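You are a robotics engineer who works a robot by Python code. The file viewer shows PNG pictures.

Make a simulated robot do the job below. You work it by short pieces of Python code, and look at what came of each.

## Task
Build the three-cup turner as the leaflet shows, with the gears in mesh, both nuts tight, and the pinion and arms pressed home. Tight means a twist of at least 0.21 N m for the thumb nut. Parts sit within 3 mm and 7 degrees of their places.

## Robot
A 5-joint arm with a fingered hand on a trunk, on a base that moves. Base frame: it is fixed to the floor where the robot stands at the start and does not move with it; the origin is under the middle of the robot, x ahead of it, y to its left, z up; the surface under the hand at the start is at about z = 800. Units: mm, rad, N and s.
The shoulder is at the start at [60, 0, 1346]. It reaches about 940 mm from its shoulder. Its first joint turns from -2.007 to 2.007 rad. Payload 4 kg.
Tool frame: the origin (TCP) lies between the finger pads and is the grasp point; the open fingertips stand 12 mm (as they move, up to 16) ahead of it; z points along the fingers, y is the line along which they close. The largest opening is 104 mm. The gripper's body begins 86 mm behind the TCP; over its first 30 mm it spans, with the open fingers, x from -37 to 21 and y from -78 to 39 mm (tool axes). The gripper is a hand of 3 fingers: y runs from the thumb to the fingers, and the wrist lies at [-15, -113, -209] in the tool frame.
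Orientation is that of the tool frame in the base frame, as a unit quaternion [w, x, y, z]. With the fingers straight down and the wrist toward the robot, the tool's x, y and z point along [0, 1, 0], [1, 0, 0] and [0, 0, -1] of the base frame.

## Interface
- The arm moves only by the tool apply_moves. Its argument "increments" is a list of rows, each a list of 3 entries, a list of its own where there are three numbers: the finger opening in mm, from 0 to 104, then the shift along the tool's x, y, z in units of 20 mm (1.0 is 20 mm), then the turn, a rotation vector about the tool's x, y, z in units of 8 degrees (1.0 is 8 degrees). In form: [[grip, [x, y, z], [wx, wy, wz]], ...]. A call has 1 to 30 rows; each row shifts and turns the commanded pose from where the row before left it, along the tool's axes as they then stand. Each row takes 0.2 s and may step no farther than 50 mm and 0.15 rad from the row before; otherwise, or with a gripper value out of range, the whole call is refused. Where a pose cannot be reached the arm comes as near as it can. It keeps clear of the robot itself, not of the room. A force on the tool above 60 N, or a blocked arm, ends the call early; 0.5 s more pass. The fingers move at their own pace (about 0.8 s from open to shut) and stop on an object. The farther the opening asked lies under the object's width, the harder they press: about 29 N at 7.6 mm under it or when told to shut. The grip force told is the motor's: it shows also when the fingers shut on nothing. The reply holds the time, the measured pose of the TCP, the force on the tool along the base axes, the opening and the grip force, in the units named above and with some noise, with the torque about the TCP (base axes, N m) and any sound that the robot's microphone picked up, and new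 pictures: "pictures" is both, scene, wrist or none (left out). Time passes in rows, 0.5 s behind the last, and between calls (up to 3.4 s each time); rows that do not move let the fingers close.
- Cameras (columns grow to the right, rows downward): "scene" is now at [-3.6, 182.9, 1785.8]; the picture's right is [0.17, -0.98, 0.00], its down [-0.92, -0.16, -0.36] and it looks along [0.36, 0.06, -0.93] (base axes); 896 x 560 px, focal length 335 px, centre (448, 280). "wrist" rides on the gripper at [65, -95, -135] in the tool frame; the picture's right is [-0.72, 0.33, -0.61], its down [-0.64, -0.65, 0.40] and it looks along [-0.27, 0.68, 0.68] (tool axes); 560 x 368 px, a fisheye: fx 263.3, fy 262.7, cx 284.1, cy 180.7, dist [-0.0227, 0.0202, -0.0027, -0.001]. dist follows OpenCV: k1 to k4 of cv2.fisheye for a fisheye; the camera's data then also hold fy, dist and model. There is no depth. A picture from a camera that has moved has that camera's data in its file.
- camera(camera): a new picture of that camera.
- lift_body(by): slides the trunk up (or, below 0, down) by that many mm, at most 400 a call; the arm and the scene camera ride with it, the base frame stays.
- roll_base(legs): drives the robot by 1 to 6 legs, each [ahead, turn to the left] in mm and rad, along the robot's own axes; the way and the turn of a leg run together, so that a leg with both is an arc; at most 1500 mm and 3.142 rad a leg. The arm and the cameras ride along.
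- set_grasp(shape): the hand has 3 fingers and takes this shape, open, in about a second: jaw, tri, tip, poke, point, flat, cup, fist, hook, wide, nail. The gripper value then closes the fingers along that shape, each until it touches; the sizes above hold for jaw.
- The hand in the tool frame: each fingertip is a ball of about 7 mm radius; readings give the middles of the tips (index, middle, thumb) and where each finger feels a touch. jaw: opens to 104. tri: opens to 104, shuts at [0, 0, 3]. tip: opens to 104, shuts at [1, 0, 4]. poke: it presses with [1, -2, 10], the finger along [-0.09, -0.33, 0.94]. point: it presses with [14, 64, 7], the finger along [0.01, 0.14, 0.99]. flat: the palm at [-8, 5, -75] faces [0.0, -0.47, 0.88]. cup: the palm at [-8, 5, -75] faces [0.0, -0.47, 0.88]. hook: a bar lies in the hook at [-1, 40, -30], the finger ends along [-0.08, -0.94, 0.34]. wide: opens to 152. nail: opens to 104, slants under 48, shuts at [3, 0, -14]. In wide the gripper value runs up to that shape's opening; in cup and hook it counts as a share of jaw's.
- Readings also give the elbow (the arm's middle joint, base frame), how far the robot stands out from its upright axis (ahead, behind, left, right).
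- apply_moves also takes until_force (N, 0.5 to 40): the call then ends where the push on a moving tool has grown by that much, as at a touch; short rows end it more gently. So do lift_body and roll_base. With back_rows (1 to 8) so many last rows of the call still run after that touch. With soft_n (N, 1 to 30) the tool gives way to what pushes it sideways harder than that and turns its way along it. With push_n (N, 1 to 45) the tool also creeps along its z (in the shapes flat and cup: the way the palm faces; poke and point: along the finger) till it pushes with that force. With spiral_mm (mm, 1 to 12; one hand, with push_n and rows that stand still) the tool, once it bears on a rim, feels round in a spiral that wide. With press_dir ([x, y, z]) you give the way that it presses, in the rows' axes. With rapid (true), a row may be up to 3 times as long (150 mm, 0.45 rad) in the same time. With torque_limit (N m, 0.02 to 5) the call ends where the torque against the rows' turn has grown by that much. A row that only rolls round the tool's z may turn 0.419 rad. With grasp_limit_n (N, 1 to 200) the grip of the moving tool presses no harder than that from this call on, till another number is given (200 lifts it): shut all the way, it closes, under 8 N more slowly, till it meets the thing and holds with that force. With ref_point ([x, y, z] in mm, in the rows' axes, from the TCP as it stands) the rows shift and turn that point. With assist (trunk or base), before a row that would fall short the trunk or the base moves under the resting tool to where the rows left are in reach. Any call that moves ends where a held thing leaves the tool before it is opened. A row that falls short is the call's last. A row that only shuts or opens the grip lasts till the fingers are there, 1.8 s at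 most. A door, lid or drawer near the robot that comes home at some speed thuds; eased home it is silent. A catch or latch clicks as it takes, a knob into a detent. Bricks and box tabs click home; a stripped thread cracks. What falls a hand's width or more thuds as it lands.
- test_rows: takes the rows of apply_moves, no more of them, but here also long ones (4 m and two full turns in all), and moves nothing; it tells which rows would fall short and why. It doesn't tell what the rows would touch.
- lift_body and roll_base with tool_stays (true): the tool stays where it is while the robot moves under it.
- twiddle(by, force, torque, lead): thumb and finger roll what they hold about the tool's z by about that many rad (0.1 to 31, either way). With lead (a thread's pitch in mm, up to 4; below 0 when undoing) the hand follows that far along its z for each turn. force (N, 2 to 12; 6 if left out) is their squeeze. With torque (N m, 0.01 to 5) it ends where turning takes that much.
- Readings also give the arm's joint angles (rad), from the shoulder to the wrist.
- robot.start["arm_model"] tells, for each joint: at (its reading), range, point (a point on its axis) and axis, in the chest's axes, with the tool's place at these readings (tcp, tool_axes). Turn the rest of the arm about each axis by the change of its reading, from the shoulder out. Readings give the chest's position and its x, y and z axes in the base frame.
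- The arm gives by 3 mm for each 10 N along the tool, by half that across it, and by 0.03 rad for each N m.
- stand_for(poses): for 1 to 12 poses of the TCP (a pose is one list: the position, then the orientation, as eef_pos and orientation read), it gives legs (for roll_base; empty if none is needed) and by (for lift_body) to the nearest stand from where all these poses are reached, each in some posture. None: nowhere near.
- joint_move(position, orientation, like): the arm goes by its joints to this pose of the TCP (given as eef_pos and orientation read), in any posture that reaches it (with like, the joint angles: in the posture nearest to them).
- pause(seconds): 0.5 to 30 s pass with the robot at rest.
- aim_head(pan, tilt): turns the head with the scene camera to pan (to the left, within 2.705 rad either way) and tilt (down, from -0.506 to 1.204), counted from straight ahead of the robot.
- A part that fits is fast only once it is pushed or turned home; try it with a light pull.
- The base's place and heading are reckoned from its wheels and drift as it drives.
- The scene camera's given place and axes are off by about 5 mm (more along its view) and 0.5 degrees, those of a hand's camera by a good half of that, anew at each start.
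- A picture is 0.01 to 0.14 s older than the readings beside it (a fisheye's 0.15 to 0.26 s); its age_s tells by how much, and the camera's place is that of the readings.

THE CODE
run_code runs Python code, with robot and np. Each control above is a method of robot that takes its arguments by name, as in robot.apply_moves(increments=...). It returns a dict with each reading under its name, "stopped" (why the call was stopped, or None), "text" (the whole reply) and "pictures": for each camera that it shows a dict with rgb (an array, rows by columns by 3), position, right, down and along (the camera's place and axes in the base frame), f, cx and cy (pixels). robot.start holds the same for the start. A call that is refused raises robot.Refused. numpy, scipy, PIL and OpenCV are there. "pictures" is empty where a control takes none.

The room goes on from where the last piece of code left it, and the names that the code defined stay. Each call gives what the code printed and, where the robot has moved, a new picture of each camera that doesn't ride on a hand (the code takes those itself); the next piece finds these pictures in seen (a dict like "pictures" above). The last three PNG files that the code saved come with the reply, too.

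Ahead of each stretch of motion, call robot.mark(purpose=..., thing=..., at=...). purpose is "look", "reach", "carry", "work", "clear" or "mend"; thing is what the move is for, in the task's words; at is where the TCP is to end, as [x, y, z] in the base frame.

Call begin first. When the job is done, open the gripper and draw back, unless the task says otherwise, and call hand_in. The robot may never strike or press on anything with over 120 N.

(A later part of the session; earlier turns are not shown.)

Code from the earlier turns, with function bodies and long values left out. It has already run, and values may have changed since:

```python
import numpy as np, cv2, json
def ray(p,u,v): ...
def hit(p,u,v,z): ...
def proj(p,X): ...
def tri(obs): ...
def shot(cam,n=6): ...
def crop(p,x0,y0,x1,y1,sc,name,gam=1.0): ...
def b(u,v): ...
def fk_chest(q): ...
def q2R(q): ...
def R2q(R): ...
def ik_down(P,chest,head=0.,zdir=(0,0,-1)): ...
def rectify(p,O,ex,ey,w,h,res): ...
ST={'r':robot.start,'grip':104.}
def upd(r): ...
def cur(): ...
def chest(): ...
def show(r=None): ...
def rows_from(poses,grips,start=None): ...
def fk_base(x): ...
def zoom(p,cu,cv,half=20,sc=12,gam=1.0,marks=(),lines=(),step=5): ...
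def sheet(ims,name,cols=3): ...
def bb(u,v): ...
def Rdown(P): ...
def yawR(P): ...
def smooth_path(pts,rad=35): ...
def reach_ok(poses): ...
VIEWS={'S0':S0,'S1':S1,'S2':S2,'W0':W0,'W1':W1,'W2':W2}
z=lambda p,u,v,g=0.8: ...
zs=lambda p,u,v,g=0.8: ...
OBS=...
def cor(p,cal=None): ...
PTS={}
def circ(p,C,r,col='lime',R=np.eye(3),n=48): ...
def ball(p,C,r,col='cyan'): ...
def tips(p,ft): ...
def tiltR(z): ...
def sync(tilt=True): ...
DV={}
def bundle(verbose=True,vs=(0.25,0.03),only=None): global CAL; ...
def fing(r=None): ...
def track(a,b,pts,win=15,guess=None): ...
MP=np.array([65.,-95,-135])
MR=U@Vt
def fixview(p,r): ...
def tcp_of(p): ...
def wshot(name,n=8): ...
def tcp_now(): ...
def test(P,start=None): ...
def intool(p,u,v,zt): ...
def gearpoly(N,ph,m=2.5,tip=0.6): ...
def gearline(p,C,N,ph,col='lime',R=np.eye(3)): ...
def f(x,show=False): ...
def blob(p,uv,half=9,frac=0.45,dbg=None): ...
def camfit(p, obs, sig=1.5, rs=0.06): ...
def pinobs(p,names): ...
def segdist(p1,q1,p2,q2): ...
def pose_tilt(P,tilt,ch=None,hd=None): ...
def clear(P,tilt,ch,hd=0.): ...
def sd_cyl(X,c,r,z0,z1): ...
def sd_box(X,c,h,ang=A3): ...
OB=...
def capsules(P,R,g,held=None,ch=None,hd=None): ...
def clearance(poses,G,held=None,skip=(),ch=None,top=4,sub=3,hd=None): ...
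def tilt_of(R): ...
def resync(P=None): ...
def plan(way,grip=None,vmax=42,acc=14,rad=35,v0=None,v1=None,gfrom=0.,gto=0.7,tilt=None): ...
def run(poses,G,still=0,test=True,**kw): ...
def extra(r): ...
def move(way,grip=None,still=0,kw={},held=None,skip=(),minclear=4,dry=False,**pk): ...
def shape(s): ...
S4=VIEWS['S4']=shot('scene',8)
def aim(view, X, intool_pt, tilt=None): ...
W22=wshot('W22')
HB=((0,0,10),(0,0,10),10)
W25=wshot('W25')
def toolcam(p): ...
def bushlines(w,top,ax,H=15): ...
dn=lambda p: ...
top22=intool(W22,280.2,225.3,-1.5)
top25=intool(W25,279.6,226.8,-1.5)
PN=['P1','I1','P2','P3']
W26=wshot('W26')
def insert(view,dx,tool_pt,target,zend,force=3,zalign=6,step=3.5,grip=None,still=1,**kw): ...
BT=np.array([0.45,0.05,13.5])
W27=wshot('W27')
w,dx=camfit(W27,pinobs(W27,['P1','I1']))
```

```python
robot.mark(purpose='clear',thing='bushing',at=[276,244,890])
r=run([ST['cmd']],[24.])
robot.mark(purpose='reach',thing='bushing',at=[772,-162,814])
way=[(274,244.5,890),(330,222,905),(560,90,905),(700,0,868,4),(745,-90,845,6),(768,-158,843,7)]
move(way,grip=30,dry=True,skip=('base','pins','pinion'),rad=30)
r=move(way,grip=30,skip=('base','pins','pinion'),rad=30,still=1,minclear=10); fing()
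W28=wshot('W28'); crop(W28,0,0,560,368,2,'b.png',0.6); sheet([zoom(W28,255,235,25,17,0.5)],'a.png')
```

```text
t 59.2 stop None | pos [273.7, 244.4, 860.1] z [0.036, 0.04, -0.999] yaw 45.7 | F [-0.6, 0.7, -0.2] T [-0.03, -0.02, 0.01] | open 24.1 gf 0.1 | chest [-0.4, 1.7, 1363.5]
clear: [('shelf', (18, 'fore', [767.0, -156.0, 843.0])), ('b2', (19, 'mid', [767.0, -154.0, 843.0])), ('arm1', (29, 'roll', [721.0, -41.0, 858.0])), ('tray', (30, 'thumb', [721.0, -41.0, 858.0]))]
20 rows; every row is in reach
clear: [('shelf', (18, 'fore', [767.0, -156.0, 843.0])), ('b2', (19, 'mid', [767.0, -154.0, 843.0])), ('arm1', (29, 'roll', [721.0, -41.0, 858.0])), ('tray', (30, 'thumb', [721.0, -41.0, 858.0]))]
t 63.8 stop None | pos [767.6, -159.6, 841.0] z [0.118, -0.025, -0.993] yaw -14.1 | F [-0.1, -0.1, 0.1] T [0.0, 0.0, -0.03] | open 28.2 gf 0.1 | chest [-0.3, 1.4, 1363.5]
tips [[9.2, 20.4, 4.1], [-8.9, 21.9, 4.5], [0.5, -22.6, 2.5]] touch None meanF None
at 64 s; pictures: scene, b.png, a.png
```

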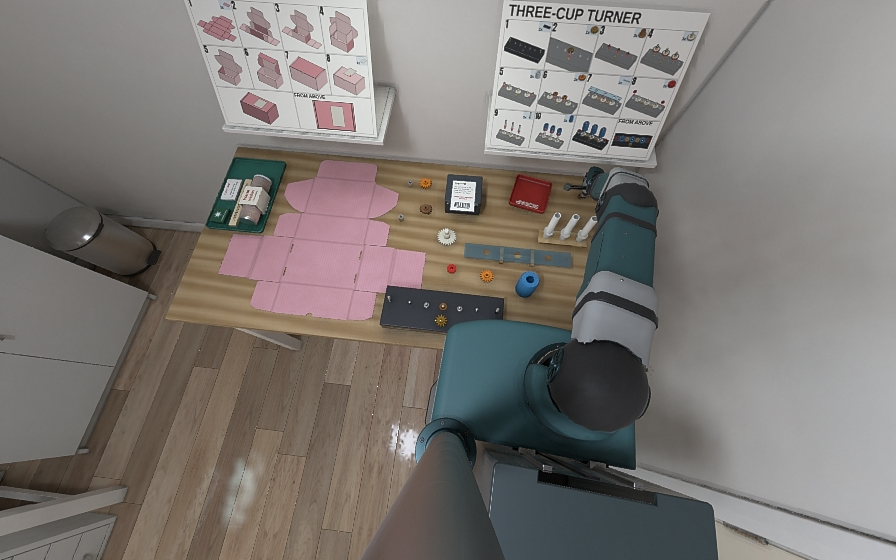

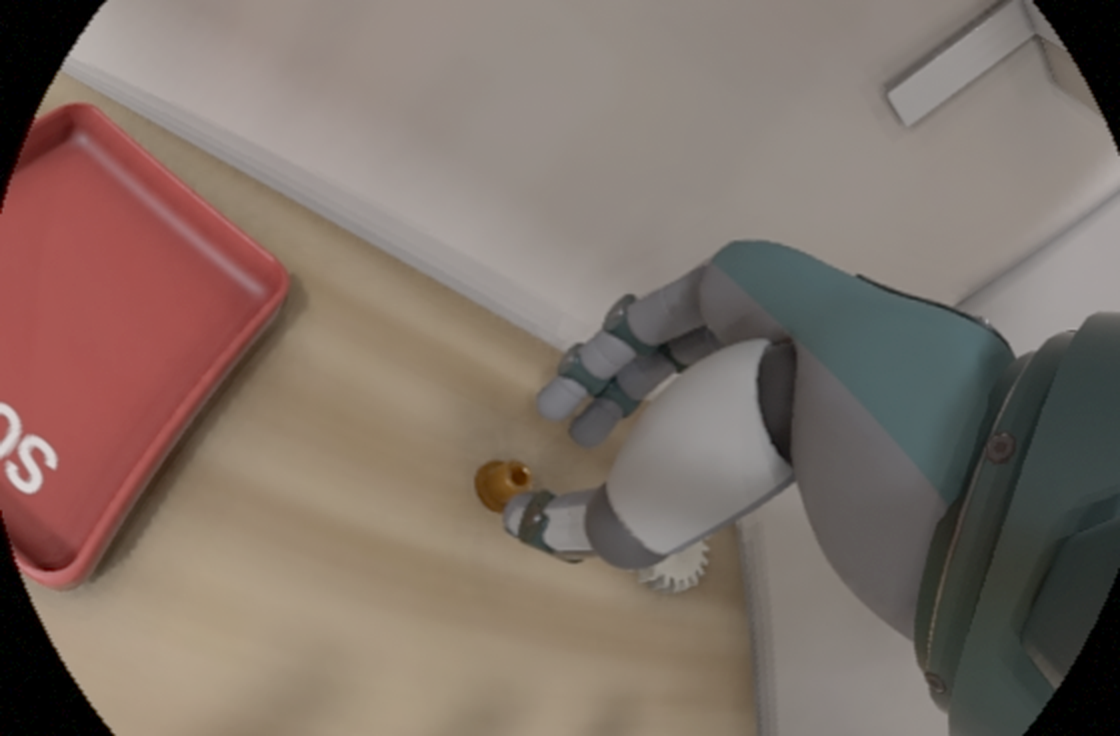

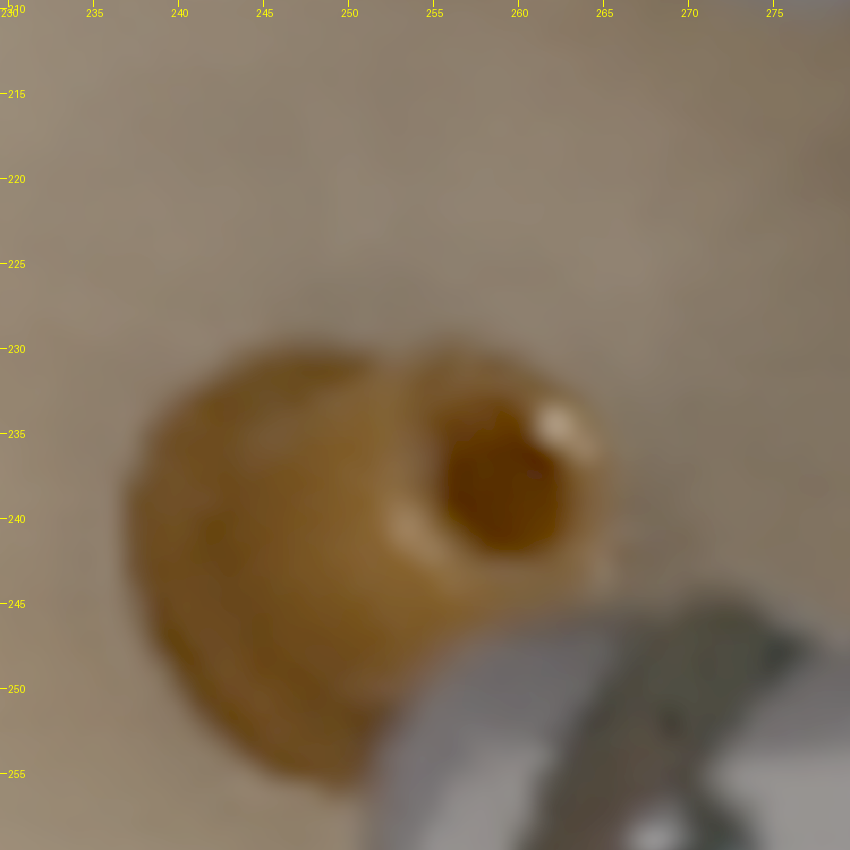

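```python
X=hit(cor(W28),259.3,237.2,815.3); print(X)
T=aim(W28,[X[0],X[1],810.6],(0.4,0.7,3.6)); print(T)
r=move([(T[0],T[1],T[2]+14),T],grip=21,vmax=12,acc=6,still=1,skip=('b2',),rad=10); fing()
W29=wshot('W29'); sheet([zoom(W29,276,225,30,14,0.5)],'a.png'); print(proj(cor(W29),X))
```

```text
[ 771.91 -161.82  815.3 ]
[ 771.14 -160.32  816.  ]
clear: [('shelf', (19, 'fore', [768.0, -158.0, 842.0])), ('arm3', (30, 'roll', [771.0, -160.0, 816.0])), ('arm2', (39, 'fore', [771.0, -160.0, 816.0])), ('leaflet', (46, 'fore', [768.0, -158.0, 842.0]))]
t 65.2 stop None | pos [769.9, -162.7, 814.7] z [0.119, -0.026, -0.993] yaw -14.3 | F [-0.6, -0.5, 0.9] T [0.0, -0.02, 0.01] | open 21.4 gf 0.1 | chest [-0.3, 1.5, 1363.5]
tips [[8.6, 16.5, 4.2], [-9.2, 17.6, 4.3], [0.5, -18.3, 3.0]] touch None meanF None
[278.09 225.47]
at 65 s; pictures: scene, a.png
```

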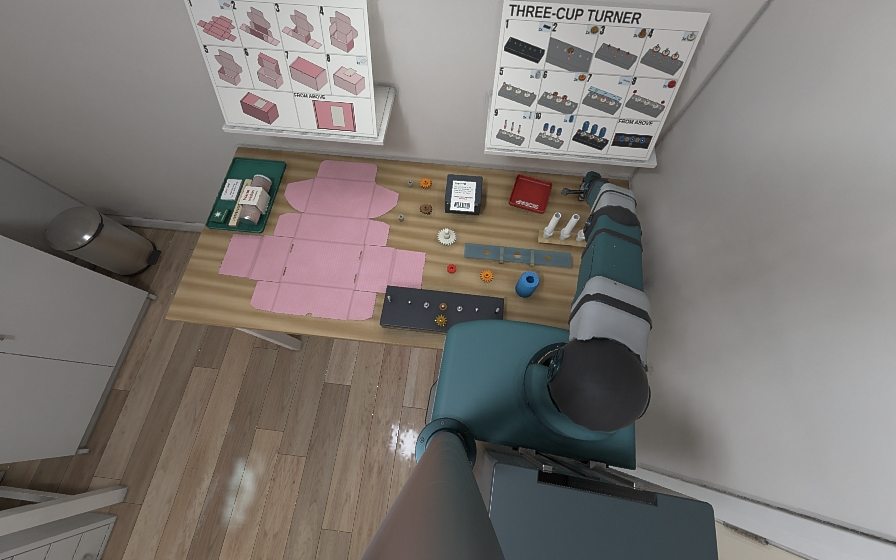

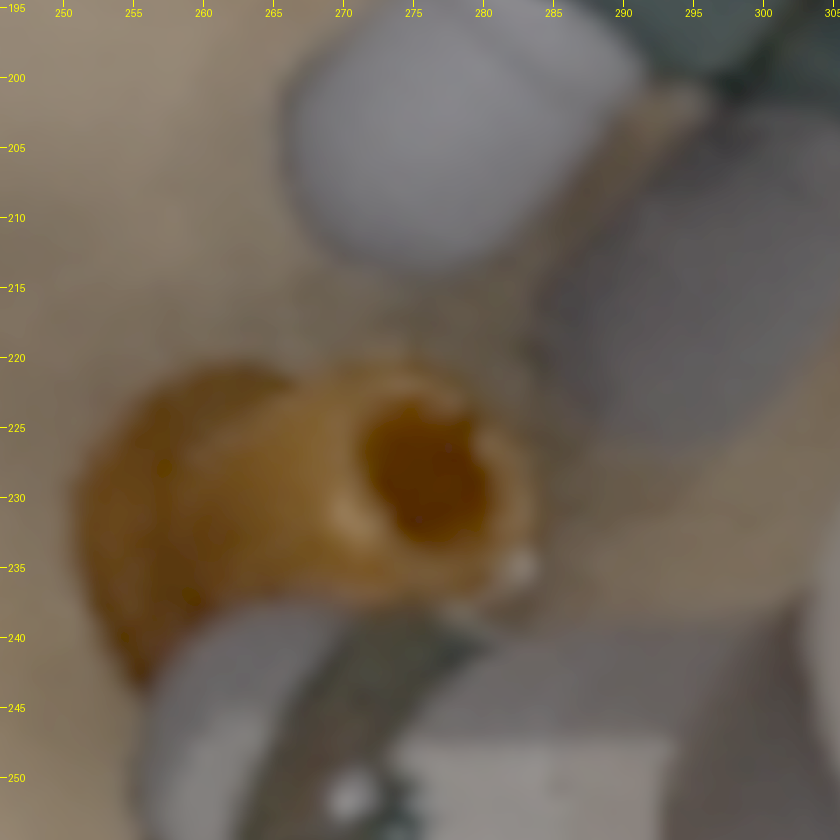

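```python
X=hit(cor(W29),276.2,228.2,815.0); P,R=tcp_of(W29); print(X,R.T@(X-P))
T=aim(W29,[X[0],X[1],810.4],(0.4,0.5,3.6)); print(T-ST['cmd'][0])
R=pose_tilt(T,7)
r=run([(T,R),(T,R)],[21.,0.],still=1,grasp_limit_n=5); fing()
W30=wshot('W30')
robot.mark(purpose='carry',thing='bushing',at=[268.6,345,862])
r=run([(T+[-.15*k,0,k],pose_tilt(T+[-.15*k,0,k],7)) for k in(4,12,20)],[0.]*3,still=0); fing()
W31=wshot('W31'); sheet([zoom(W30,276,225,30,12,0.5),zoom(W31,276,225,30,12,0.5)],'a.png')
```

```text
[ 769.31 -160.68  815.  ] [ 1.83 -1.11 -0.43]
[-1.68  1.89 -0.8 ]
t 66.6 stop None | pos [769.5, -161.2, 813.7] z [0.118, -0.025, -0.993] yaw -14.1 | F [-1.3, 0.3, 0.4] T [0.0, 0.04, 0.03] | open 7.0 gf 5.2 | chest [-0.3, 1.4, 1363.5]
tips [[8.8, 9.5, 4.4], [-9.3, 10.4, 3.8], [0.6, -11.6, 3.2]] touch [[5.0, 6.4, 4.8], [-5.4, 6.7, 3.1], [-0.5, -5.3, 2.8]] meanF [0.02, 0.0, 0.48]
t 67.6 stop None | pos [766.1, -160.8, 835.2] z [0.12, -0.028, -0.992] yaw -14.2 | F [0.5, 0.9, 0.3] T [0.01, -0.02, -0.01] | open 6.8 gf 4.9 | chest [-0.4, 1.5, 1363.5]
tips [[8.8, 9.5, 4.4], [-9.3, 10.4, 3.8], [0.6, -11.6, 3.2]] touch [[4.1, 6.1, 3.9], [-4.8, 6.7, 3.3], [0.8, -4.6, 3.1]] meanF None
at 68 s; pictures: scene, a.png
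```

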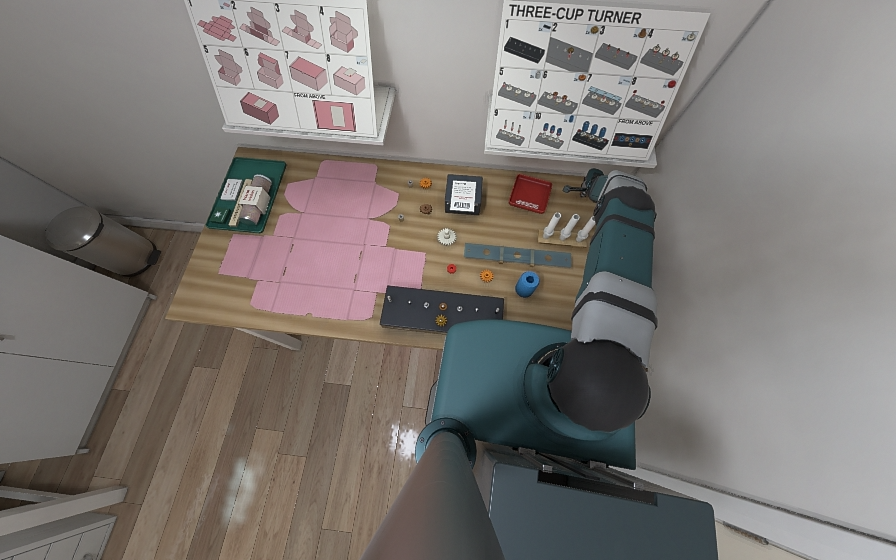

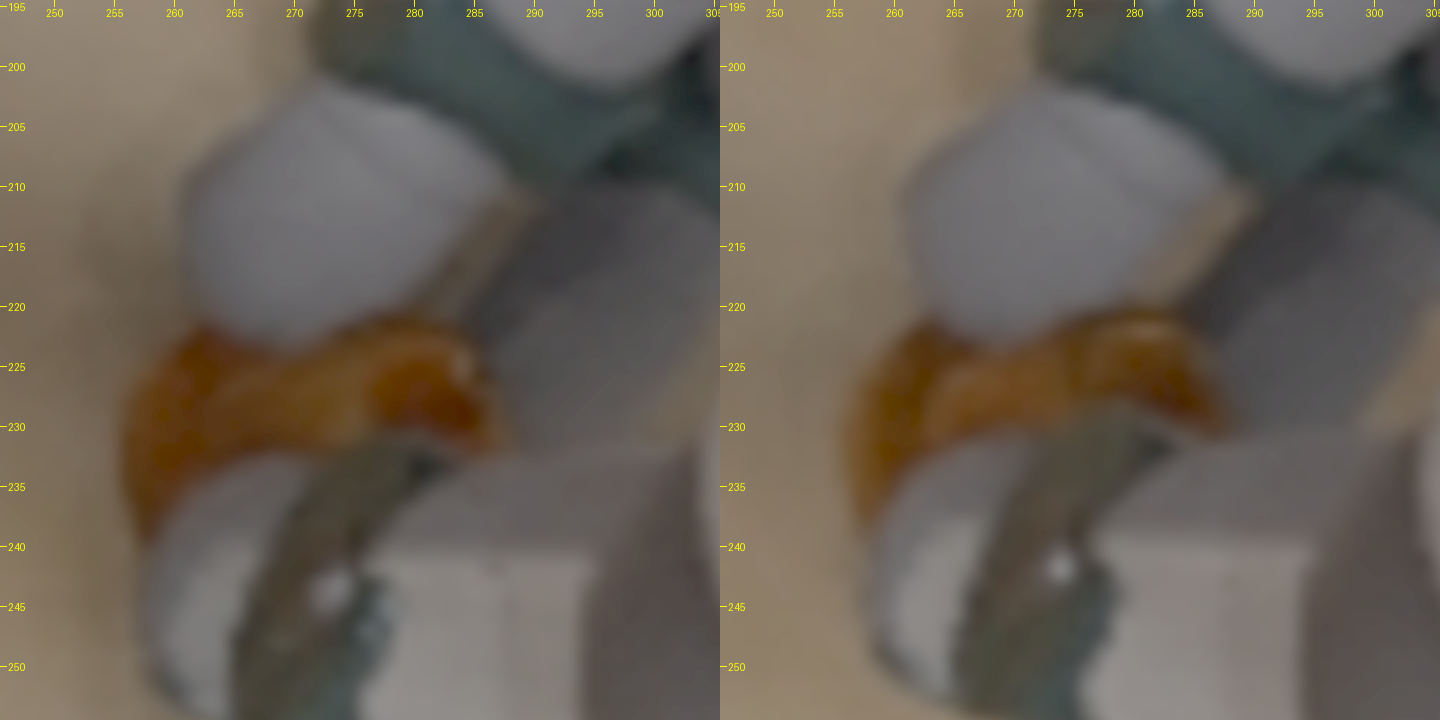

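```python
del OB['b2']
r=move([(745,-92,846),(700,0,876),(560,130,908),(320,318,905),(270,346,896)],held=HB,still=1); fing()
W32=wshot('W32'); S5=VIEWS['S5']=shot('scene',8)
w,dx=camfit(W32,pinobs(W32,['P1','I1','I2']))
top=intool(W32,281.3,227.8,-1.6); print(top,dn(W32))
sheet([zoom(W32,266,234,26,13,0.6,marks=[proj(w,PTS['P1'])]),zoom(W32,266,234,26,13,0.6,lines=bushlines(toolcam(W32),top,dn(W32)))],'a.png'); crop(S5,520,220,670,390,7,'b.png',0.7); crop(W32,0,0,560,368,2,'c.png',0.7)
```

```text
clear: [('pins', (13, 'held', [272.0, 345.0, 896.0])), ('shelf', (25, 'fore', [766.0, -155.0, 836.0])), ('tray', (28, 'held', [717.0, -36.0, 864.0])), ('arm1', (29, 'roll', [717.0, -36.0, 864.0]))]
t 72.5 stop None | pos [271.0, 347.5, 894.0] z [0.069, 0.106, -0.992] yaw 56.5 | F [0.1, 0.3, -0.3] T [-0.01, -0.01, -0.01] | open 8.0 gf 5.0 | chest [-0.4, 1.7, 1363.5]
tips [[8.6, 8.0, 4.4], [-9.1, 10.1, 3.0], [-0.7, -10.8, 2.4]] touch [[3.8, 6.2, 2.9], [-6.1, 5.9, 3.4], [-1.3, -4.6, 2.7]] meanF None
P1 [247.76 246.64] 9.5; I1 [264.6  310.42] 9.2; cam shift [-0.2  -0.48  0.75  0.   -0.   -0.01] res px [ 0.1 -0.1 -0.1  0.1]
[-0.98  0.97 -1.6 ] [-0.   -0.13  0.99]
at 72 s; pictures: scene, a.png, b.png, c.png
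```

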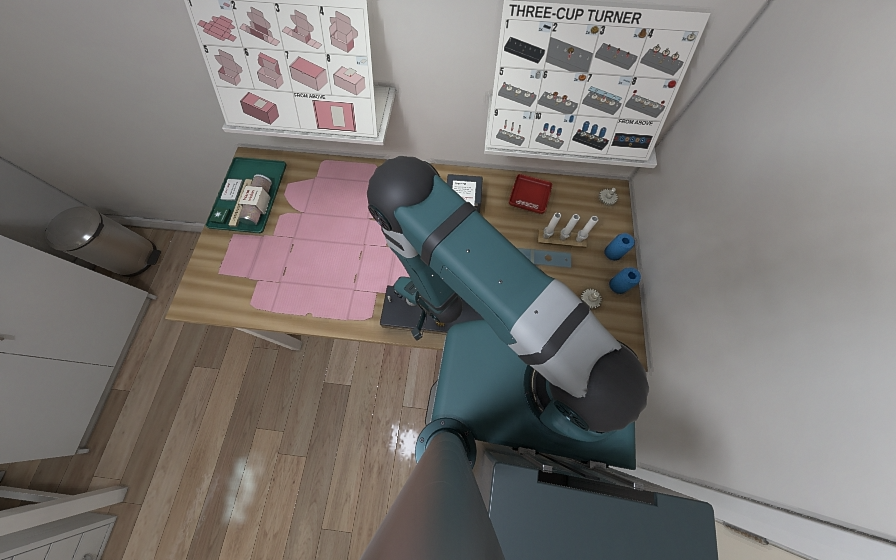

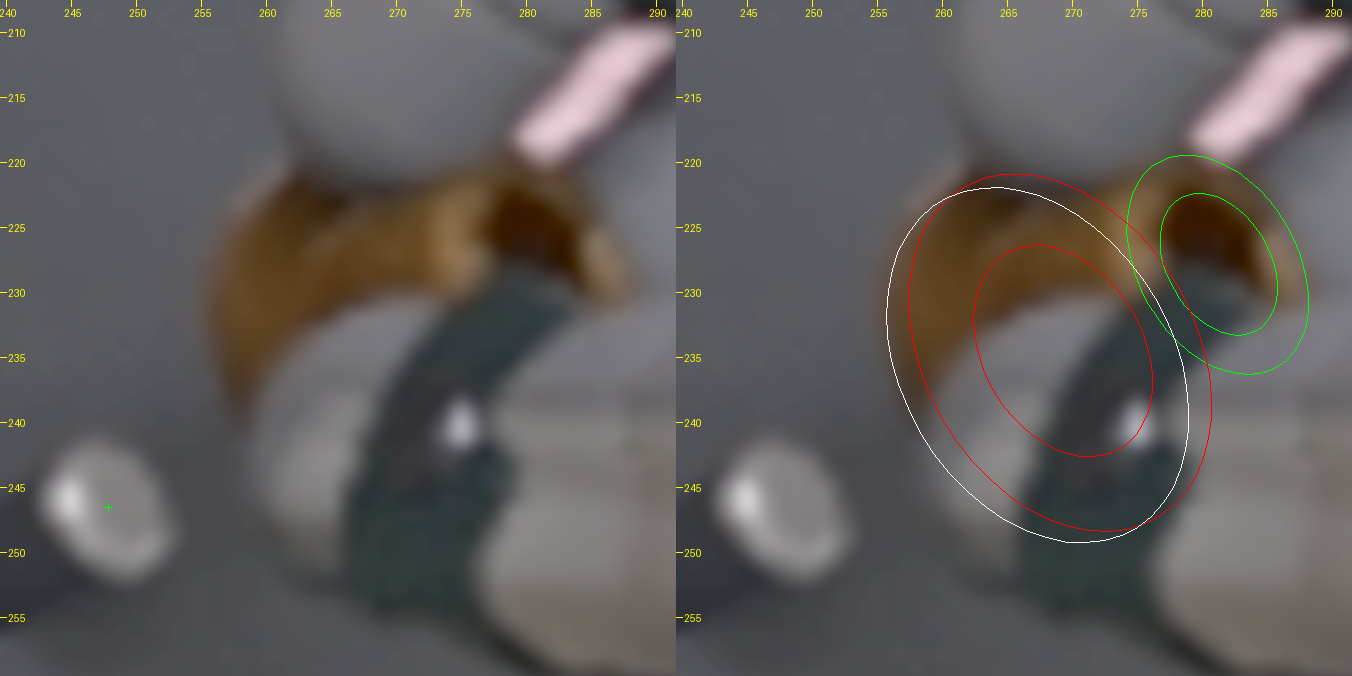

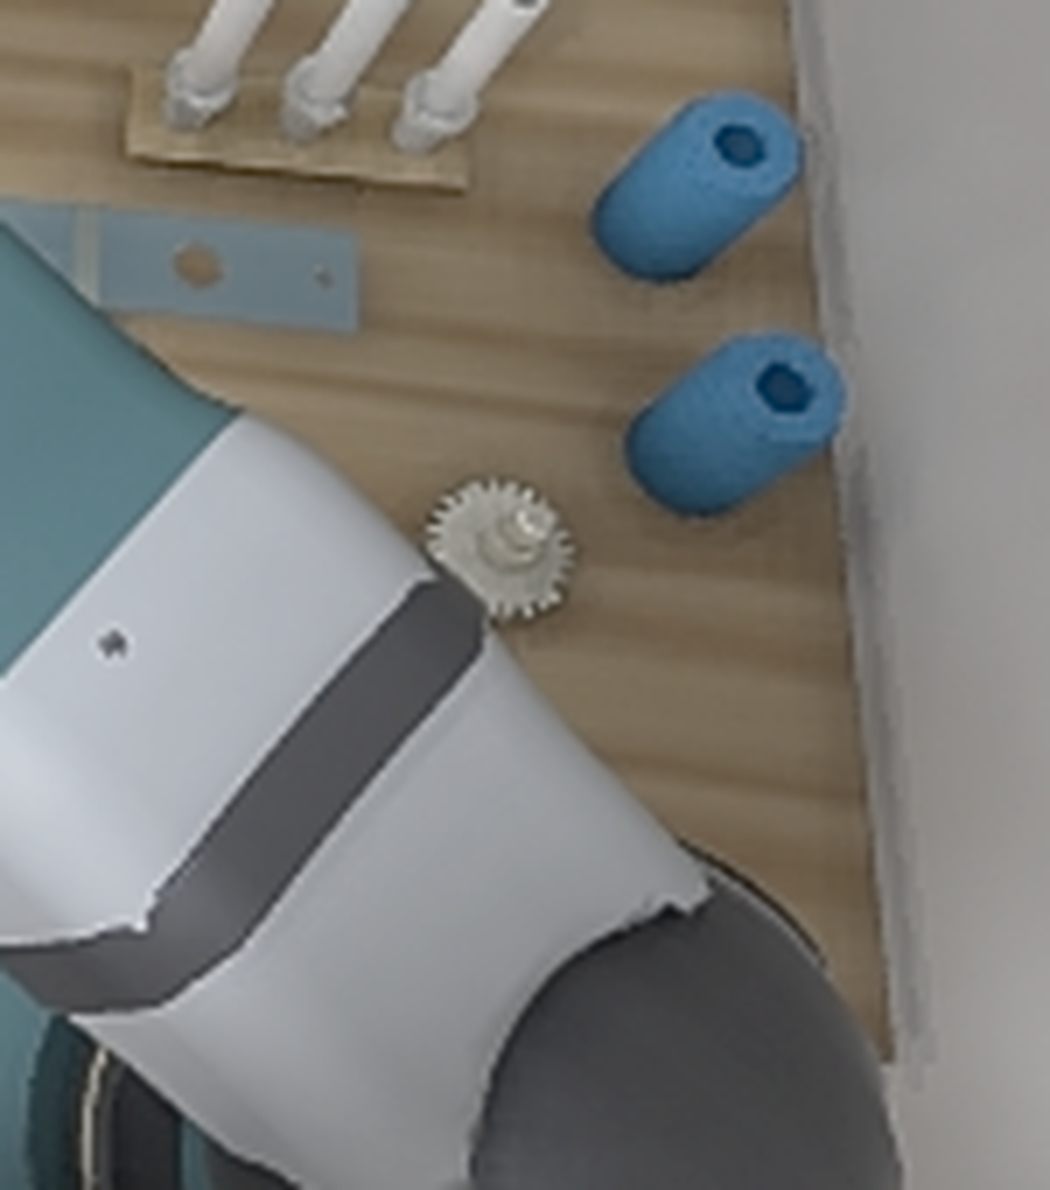

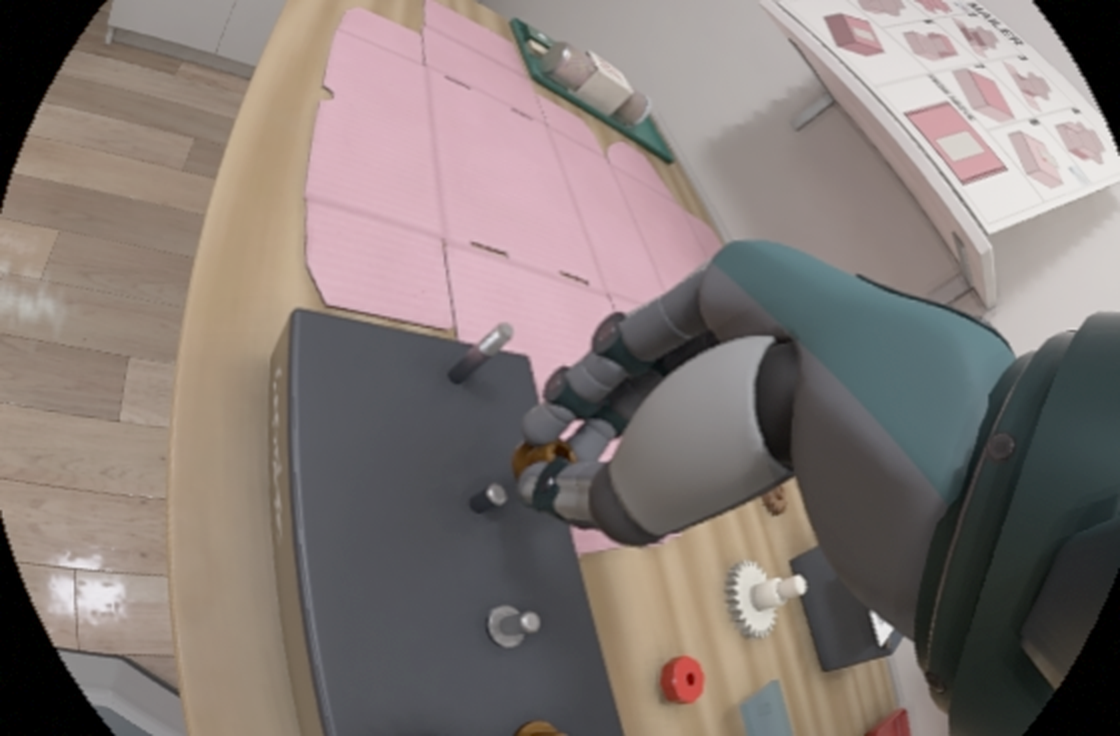

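```python
BT=np.array([-0.9,-0.5,13.3])
r=insert(W32,dx,BT,PTS['P1'],845.5); fing()
W33=wshot('W33'); w,dx=camfit(W33,pinobs(W33,['I1'])); print(W33['P']+dx[:3]+W33['R']@BT)
sheet([zoom(W33,270,222,35,14,0.6,marks=[proj(w,PTS['P1'])])],'a.png')
```

```text
bore [272.19 347.41 881.55] delta [ -3.6   -2.29 -20.78]
t 75.0 stop None | pos [266.9, 342.4, 860.3] z [0.066, 0.107, -0.992] yaw 56.6 | F [-1.0, 0.5, 1.5] T [-0.01, 0.0, 0.04] | open 7.3 gf 4.9 | chest [-0.5, 1.7, 1363.5]
tips [[8.6, 8.0, 4.4], [-9.1, 10.1, 3.0], [0.0, -10.9, 3.0]] touch [[3.4, 6.3, 3.0], [-5.6, 6.8, 3.4], [-0.5, -6.5, 3.9]] meanF None
I1 [300.1  298.85] 9.9; cam shift [ 0.75  1.82  0.92  0.01 -0.01  0.01] res px [ 0. -0.]
[269.   344.92 847.94]
at 75 s; pictures: scene, a.png
```

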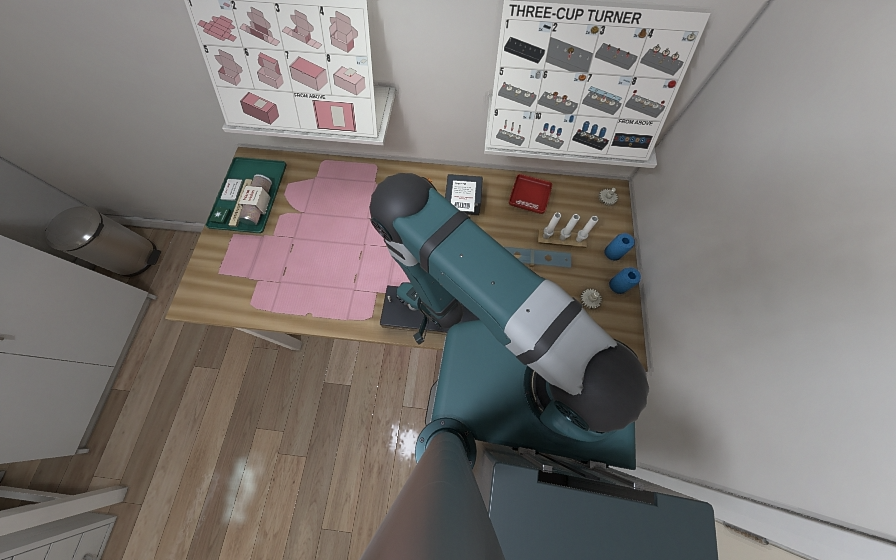

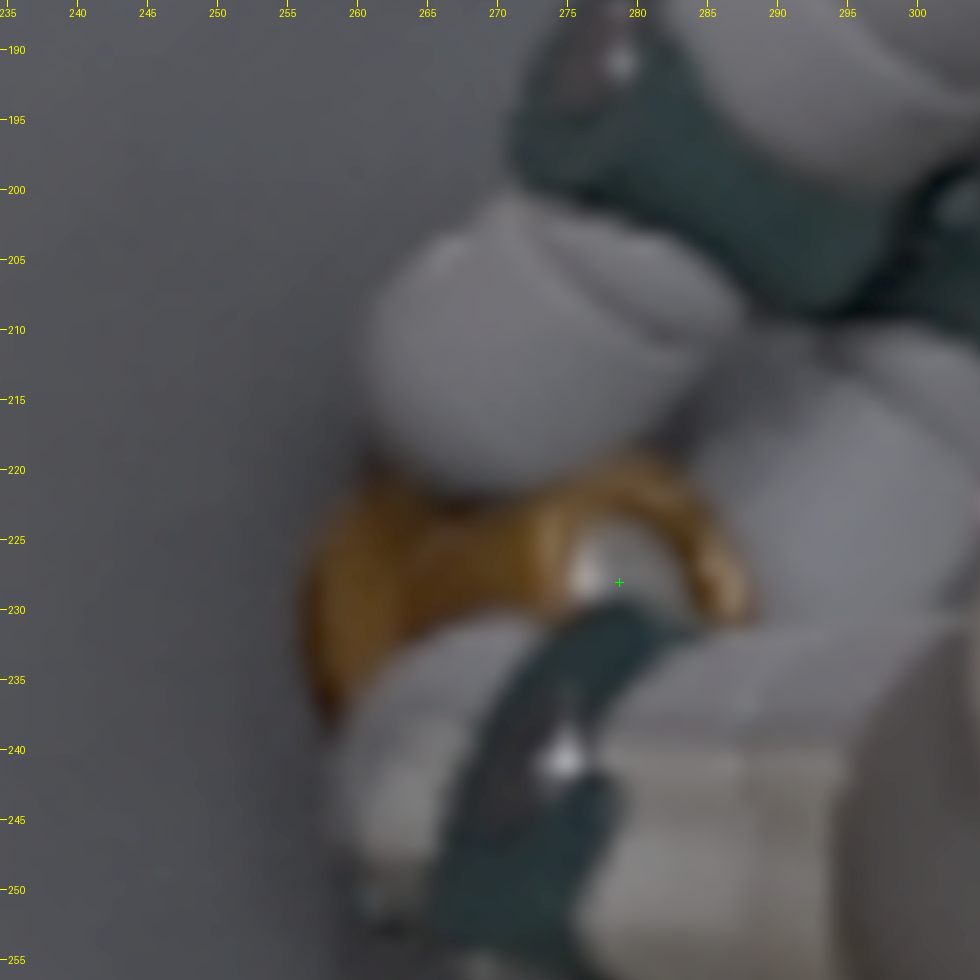

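```python
HANDPOLY=np.array([(250,255),(268,195),(305,145),(365,120),(420,130),(505,170),(560,150),(560,368),(470,368),(400,270),(320,290),(280,285)],np.int32)
def simview(P,tilt):
    R=pose_tilt(P,tilt); q=dict(W33); q['position']=np.array(P)+R@MP; q['right'],q['down'],q['along']=(R@MR).T; return q
def coverage(P,tilt):
    q=simview(P,tilt); out=''
    for x in(430,380,330,280,230,190):
        for y in range(100,-360,-30):
            u,v=proj(q,[x,y,808]); ok=0<u<560 and 0<v<368 and np.hypot(u-284,v-181)<290 and cv2.pointPolygonTest(HANDPOLY,(float(u),float(v)),False)<0
            out+='#' if ok else '.'
        out+='\n'
    print(P,tilt,'\n'+out)
for P,t in[((330,40,915),-25),((300,-60,900),-25),((300,-100,880),-20),((280,-120,880),-30),((300,-80,900),-40)]: coverage(P,t)
```

```text
(330, 40, 915) -25 
###.......######
###......#######
###....#########
#############...
#########.......
######..........

(300, -60, 900) -25 
########........
#######.........
######..........
#######.....####
################
################

(300, -100, 880) -20 
##########......
#########.......
########........
########........
################
.###############

(280, -120, 880) -30 
################
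###########.....
#########.......
########........
#########.......
################

(300, -80, 900) -40 
##########......
########........
#######.........
#######.........
########...#####
################
at 75 s; pictures: none, as the robot has not moved
```

```python
OB['bushes']=('b',(271,295,855),(8,60,8))
coverage((300,0,915),-25)
robot.mark(purpose='clear',thing='bushing',at=[269,344,893])
r=run([ST['cmd']],[24.])
robot.mark(purpose='look',thing='third bushing and second nut',at=[300,0,918])
way=[(268.5,344,892,7),(305,240,915,-8),(305,110,920,-22),(300,0,918,-25)]
r=move(way,grip=30,skip=('base','pins','bushes'),rad=40,still=1,minclear=10,vmax=36)
W34=wshot('W34'); crop(W34,0,0,560,368,3,'a.png',0.6)
```

```text
(300, 0, 915) -25 
#####...........
####............
####.......#####
#####...########
################
############....

t 76.3 stop None | pos [267.0, 342.4, 860.6] z [0.065, 0.106, -0.992] yaw 56.6 | F [-1.0, 0.9, 2.8] T [-0.03, 0.01, 0.03] | open 28.5 gf 0.1 | chest [-0.4, 1.6, 1363.5]
clear: [('foam1', (8, 'idx', [300.0, 0.0, 918.0])), ('SL', (23, 'idx', [267.0, 344.0, 863.0])), ('SR', (32, 'thumb', [304.0, 83.0, 919.0])), ('pinion', (42, 'thumb2', [267.0, 344.0, 863.0]))]
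Traceback (most recent call last):
  File "code54", line 8, in <module>
    r=move(way,grip=30,skip=('base','pins','bushes'),rad=40,still=1,minclear=10,vmax=36)
  File "code39", line 80, in move
    if c<minclear: raise Exception('too close')
                   ^^^^^^^^^^^^^^^^^^^^^^^^^^^^
Exception: too close
at 76 s; pictures: scene
```

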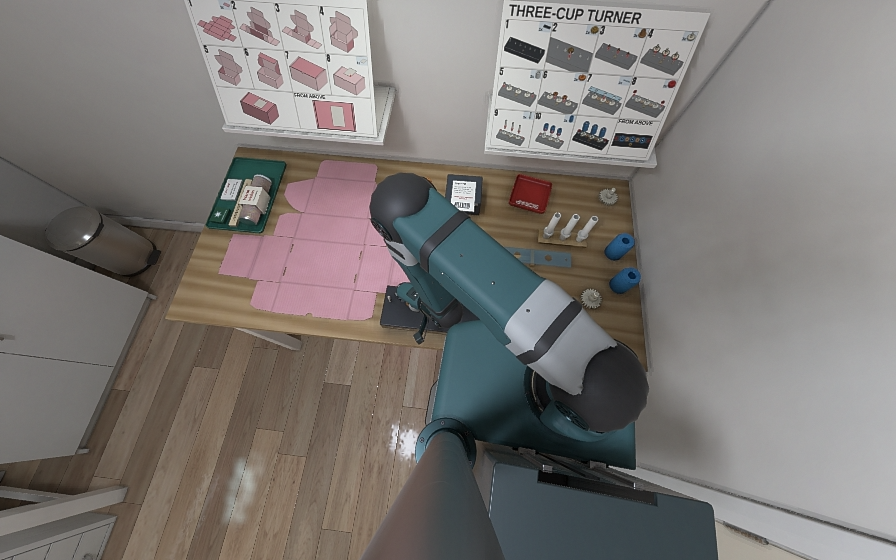

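```python
way=[(268.5,344,892,7),(305,240,915,-8),(300,110,922,-22),(290,0,922,-26)]
r=move(way,grip=26,skip=('base','pins','bushes'),rad=40,still=1,minclear=10,vmax=36)
W34=wshot('W34'); crop(W34,0,0,560,368,3,'a.png',0.6)
```

```text
clear: [('foam1', (18, 'idx', [290.0, 4.0, 922.0])), ('SL', (23, 'idx', [267.0, 344.0, 863.0])), ('SR', (29, 'idx', [296.0, 71.0, 922.0])), ('pinion', (43, 'thumb2', [267.0, 344.0, 863.0]))]
t 79.6 stop None | pos [288.8, 0.8, 922.4] z [-0.435, 0.036, -0.9] yaw -4.4 | F [0.1, 0.4, 0.6] T [0.0, 0.02, -0.01] | open 26.0 gf 0.0 | chest [-0.4, 1.4, 1363.5]
at 80 s; pictures: scene, a.png
```

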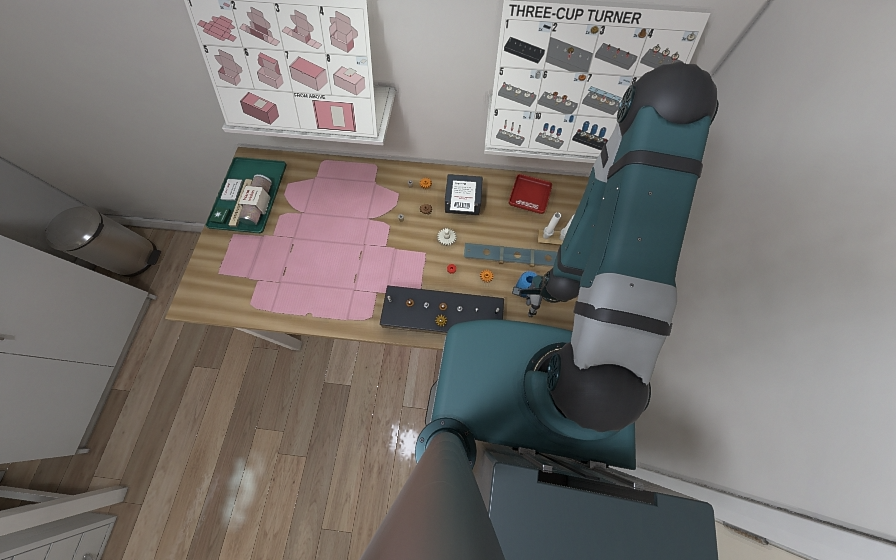

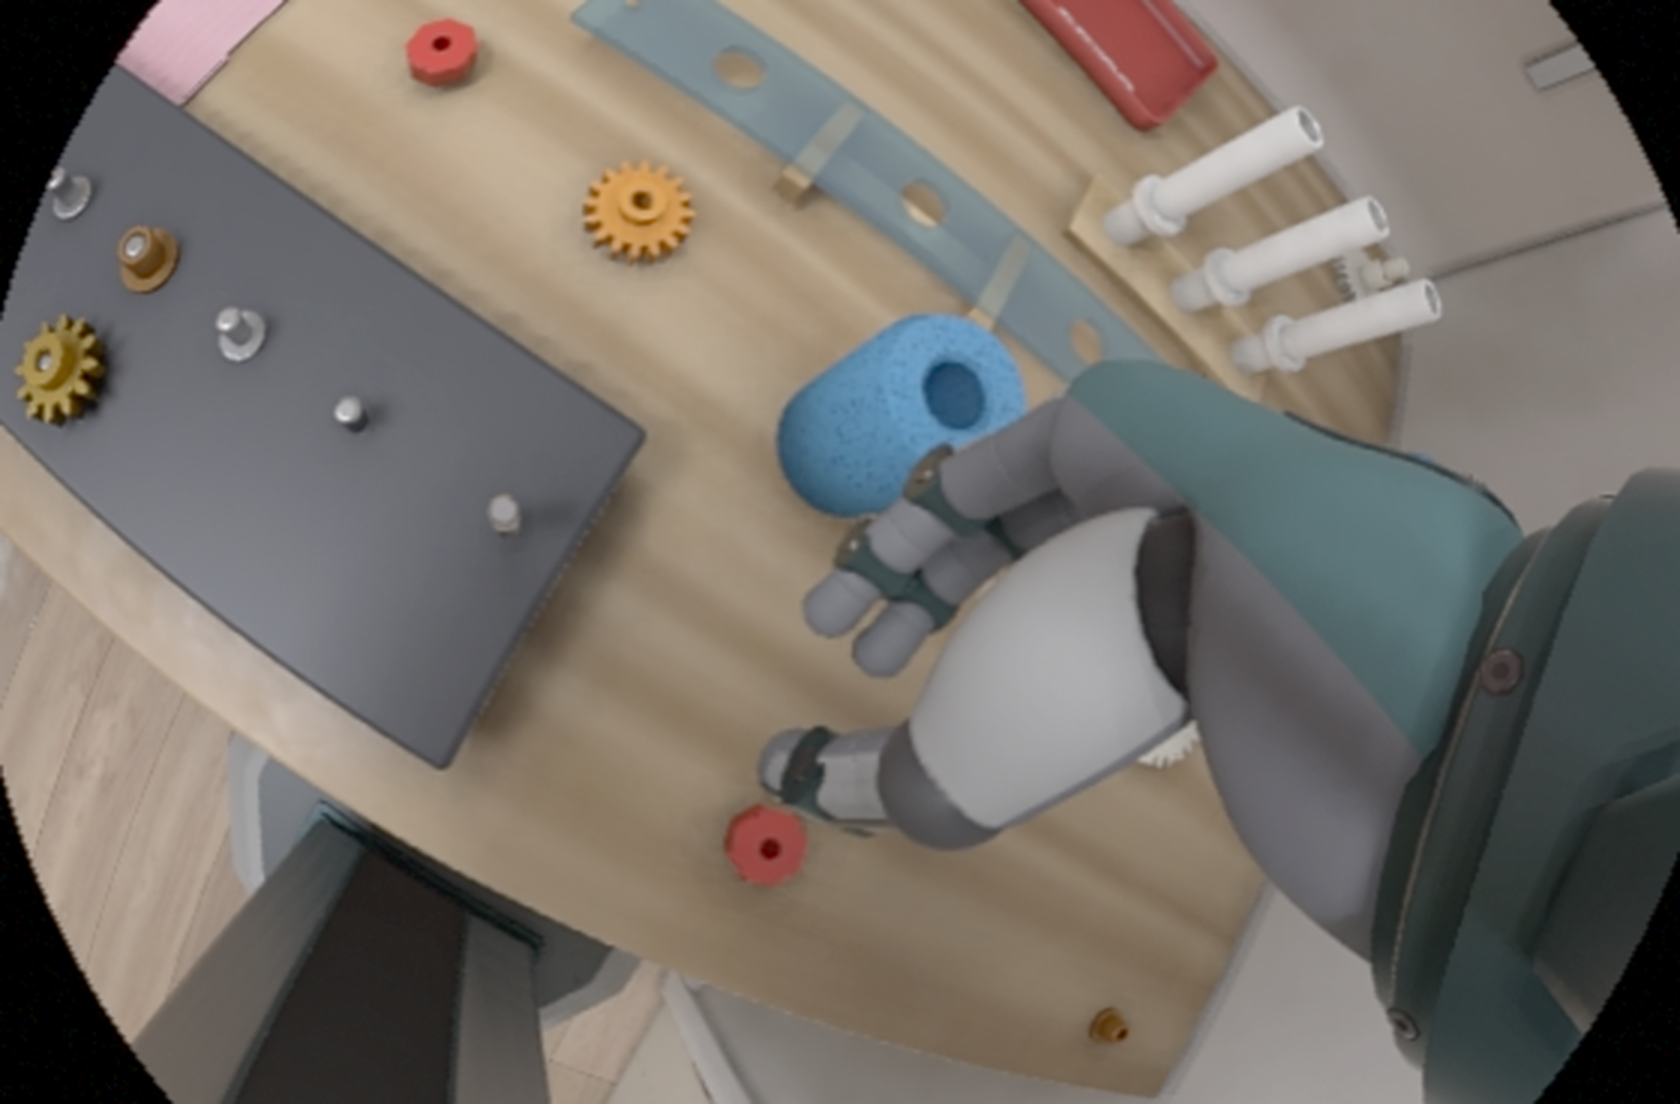

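```python
w,dx=camfit(W34,pinobs(W34,['P3'])+[(PTS['or1'],np.array([213.8,66.6]))])
sheet([z(W34,374,343,.6),z(W34,256,282),z(W34,168,171),z(W34,147,14),z(W34,76,106),z(W34,214,67),z(W34,45,81),z(W34,15,120),z(W34,116,137),z(W34,318,131)],'a.png',5)
B3=hit(w,374.3,343.3,815); N2=hit(w,256.3,282.3,812); print(B3,N2,hit(w,168,170.7,885),hit(w,386,365,800),hit(w,421,294,800))
print('foam1',tri([(w,318,131.5),(cor(S4),470+421/7-.5,230+346/7-.5)]))
_caps=capsules
def capsules(P,R,g,held=None,ch=None,hd=None):
    C=_caps(P,R,g,held,ch,hd); el=C[0][2]; return C+[('elbow',el,el,66)]
OB['nut2']=('c',N2,15,800,813); OB['b3']=('c',B3,8,800,816)
for tl in(0,-8): 
    move([(280,-120,900,-15),(B3[0],B3[1]+3,850,tl),(B3[0],B3[1],815,tl)],grip=26,dry=True,skip=('b3',))
```

```text
P3 [115.04 136.38] 7.4; cam shift [ 0.31  1.53  0.73  0.03 -0.02  0.05] res px [ 0.2  0.2 -0.2 -0.4]
[ 230.7  -290.29  815.  ] [240.26 -55.07 812.  ] [282.05  86.34 885.  ] [ 196.08 -380.5   800.  ] [ 346.81 -373.64  800.  ]
foam1 (array([387.82,   3.53, 889.21]), [array([-0. , -0.2]), array([0., 0.])])
clear: [('wallR', (7, 'elbow', [231.0, -290.0, 815.0])), ('foam1', (19, 'idx', [289.0, -8.0, 920.0])), ('SR', (78, 'idx', [290.0, -3.0, 921.0])), ('base', (82, 'idx', [290.0, -3.0, 921.0]))]
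12 rows; every row is in reach
clear: [('wallR', (8, 'elbow', [231.0, -290.0, 815.0])), ('foam1', (19, 'idx', [290.0, -6.0, 921.0])), ('SR', (78, 'idx', [290.0, -3.0, 921.0])), ('base', (82, 'idx', [290.0, -3.0, 921.0]))]
11 rows; every row is in reach
at 80 s; pictures: scene, a.png
```

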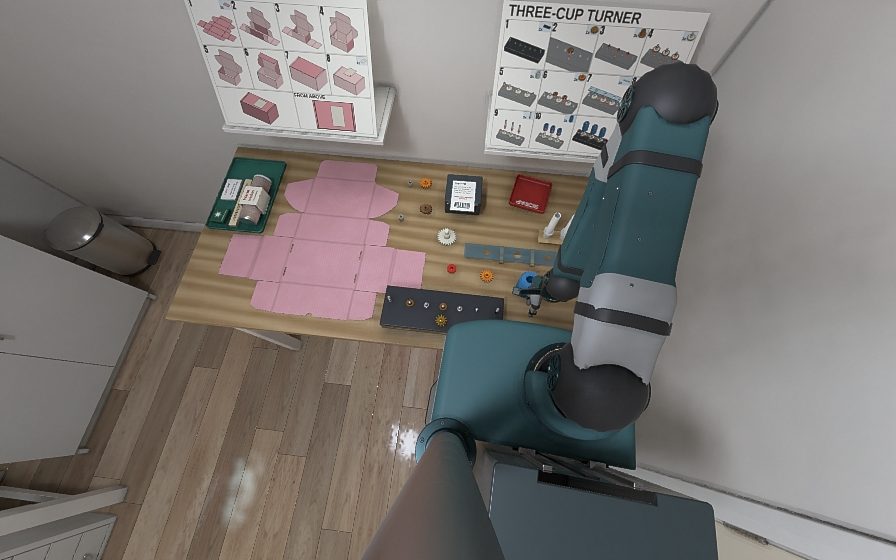

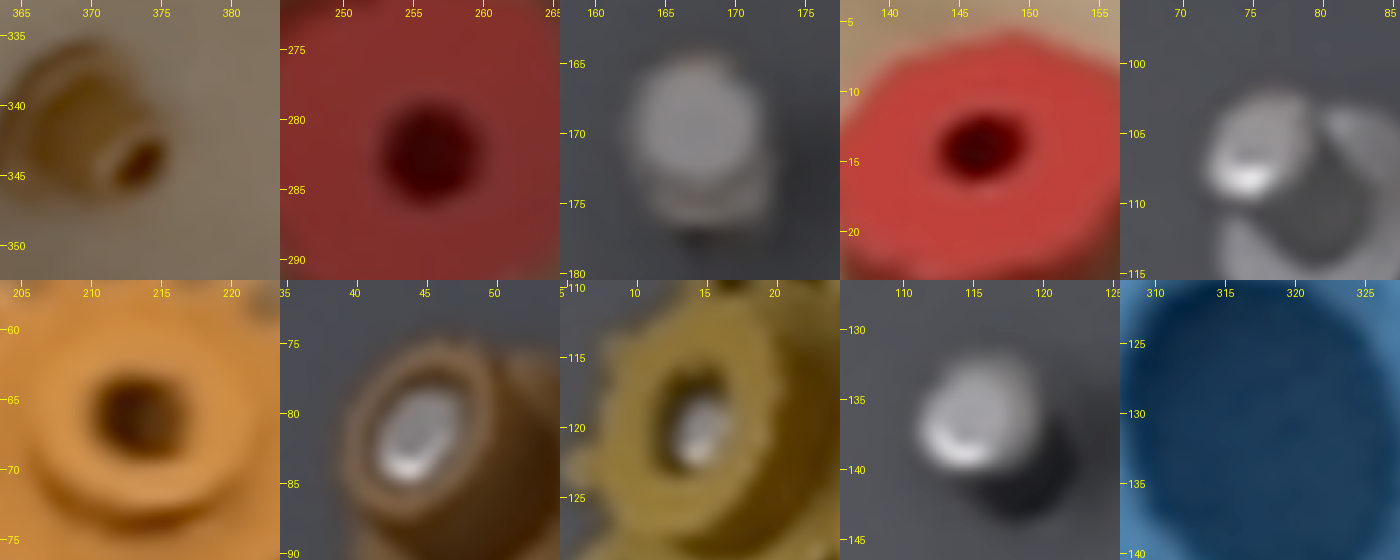

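```python
print(ST['r']['elbow'])
def capsules(P,R,g,held=None,ch=None,hd=None):
    C=_caps(P,R,g,held,ch,hd); el=C[0][2]; return C+[('elbow',el,el,57)]
OB['foam1']=('c',(388,3.5),28,800,890); OB['foam2']=('c',(572,-281),28,800,890); OB['foam3']=('c',(456,-296),28,800,890)
def testp(P,tl):
    P=np.array(P,float); t=robot.test_rows(increments=rows_from([(P,pose_tilt(P,tl))],[ST['grip']],ST['cmd']))['text'].split('\n')[0]
    return 'ok' if t.startswith('every') else t[20:120]
for tl in(0,-4,-8,-12):
    print(tl,[testp(P,tl) for P in[(279,145,860),(279,145,893),(279,145,925),(282,86,930)]])
```

```text
[368.4, -19.0, 1505.1]
0 ['ok', 'ok', 'ok', 'w 1 (row 1: joint 3 at its end (1 is at the shoulder); short by 49.0 mm and 0.349 rad; the last pose']
-4 ['ok', 'ok', 'ok', 'w 1 (row 1: joint 3 at its end (1 is at the shoulder); short by 42.0 mm and 0.279 rad; the last pose']
-8 ['ok', 'ok', 'ok', 'w 1 (row 1: joint 3 at its end (1 is at the shoulder); short by 32.0 mm and 0.192 rad; the last pose']
-12 ['ok', 'ok', 'ok', 'w 1 (row 1: joint 3 at its end (1 is at the shoulder); short by 8.0 mm and 0.052 rad; the last pose ']
at 80 s; pictures: scene
```

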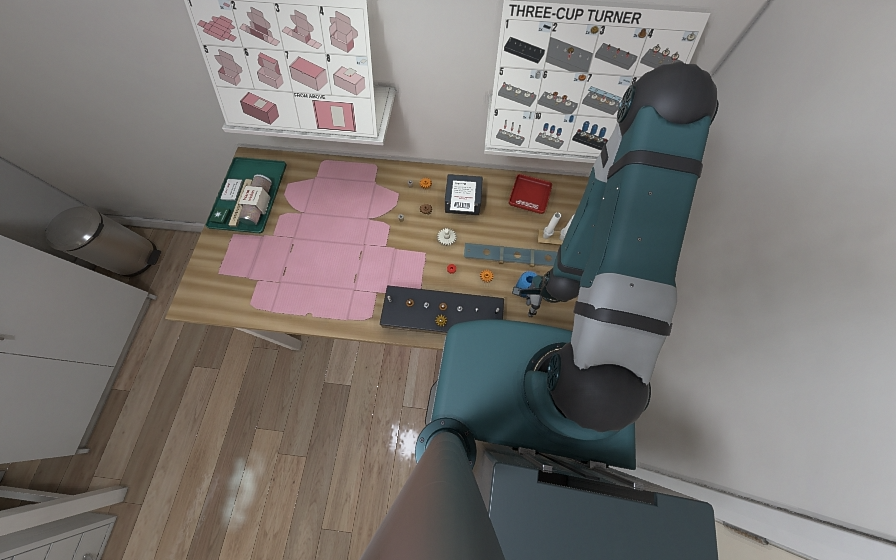

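```python
robot.mark(purpose='reach',thing='bushing',at=[231,-290,814])
r=move([(282,-120,900,-14),(B3[0],B3[1]+3,846,0)],grip=30,still=1,skip=('b3',),minclear=10,vmax=36); fing(); print(r['elbow'])
W35=wshot('W35'); crop(W35,0,0,560,368,2,'b.png',0.6); sheet([zoom(W35,255,235,25,17,0.5)],'a.png')
```

```text
clear: [('wallR', (18, 'elbow', [231.0, -287.0, 846.0])), ('foam1', (41, 'idx', [290.0, -3.0, 921.0])), ('SR', (78, 'idx', [290.0, -3.0, 921.0])), ('base', (82, 'idx', [290.0, -3.0, 921.0]))]
t 82.5 stop None | pos [231.1, -288.3, 844.9] z [-0.001, -0.002, -1.0] yaw -62.0 | F [1.2, -0.2, 0.7] T [0.06, 0.0, 0.02] | open 29.9 gf 0.0 | chest [-0.4, 1.4, 1363.5]
tips [[8.0, 20.8, 4.1], [-7.8, 22.5, 3.5], [-0.7, -22.6, 3.2]] touch None meanF None
[221.5, -303.8, 1390.9]
at 83 s; pictures: scene, b.png, a.png
```

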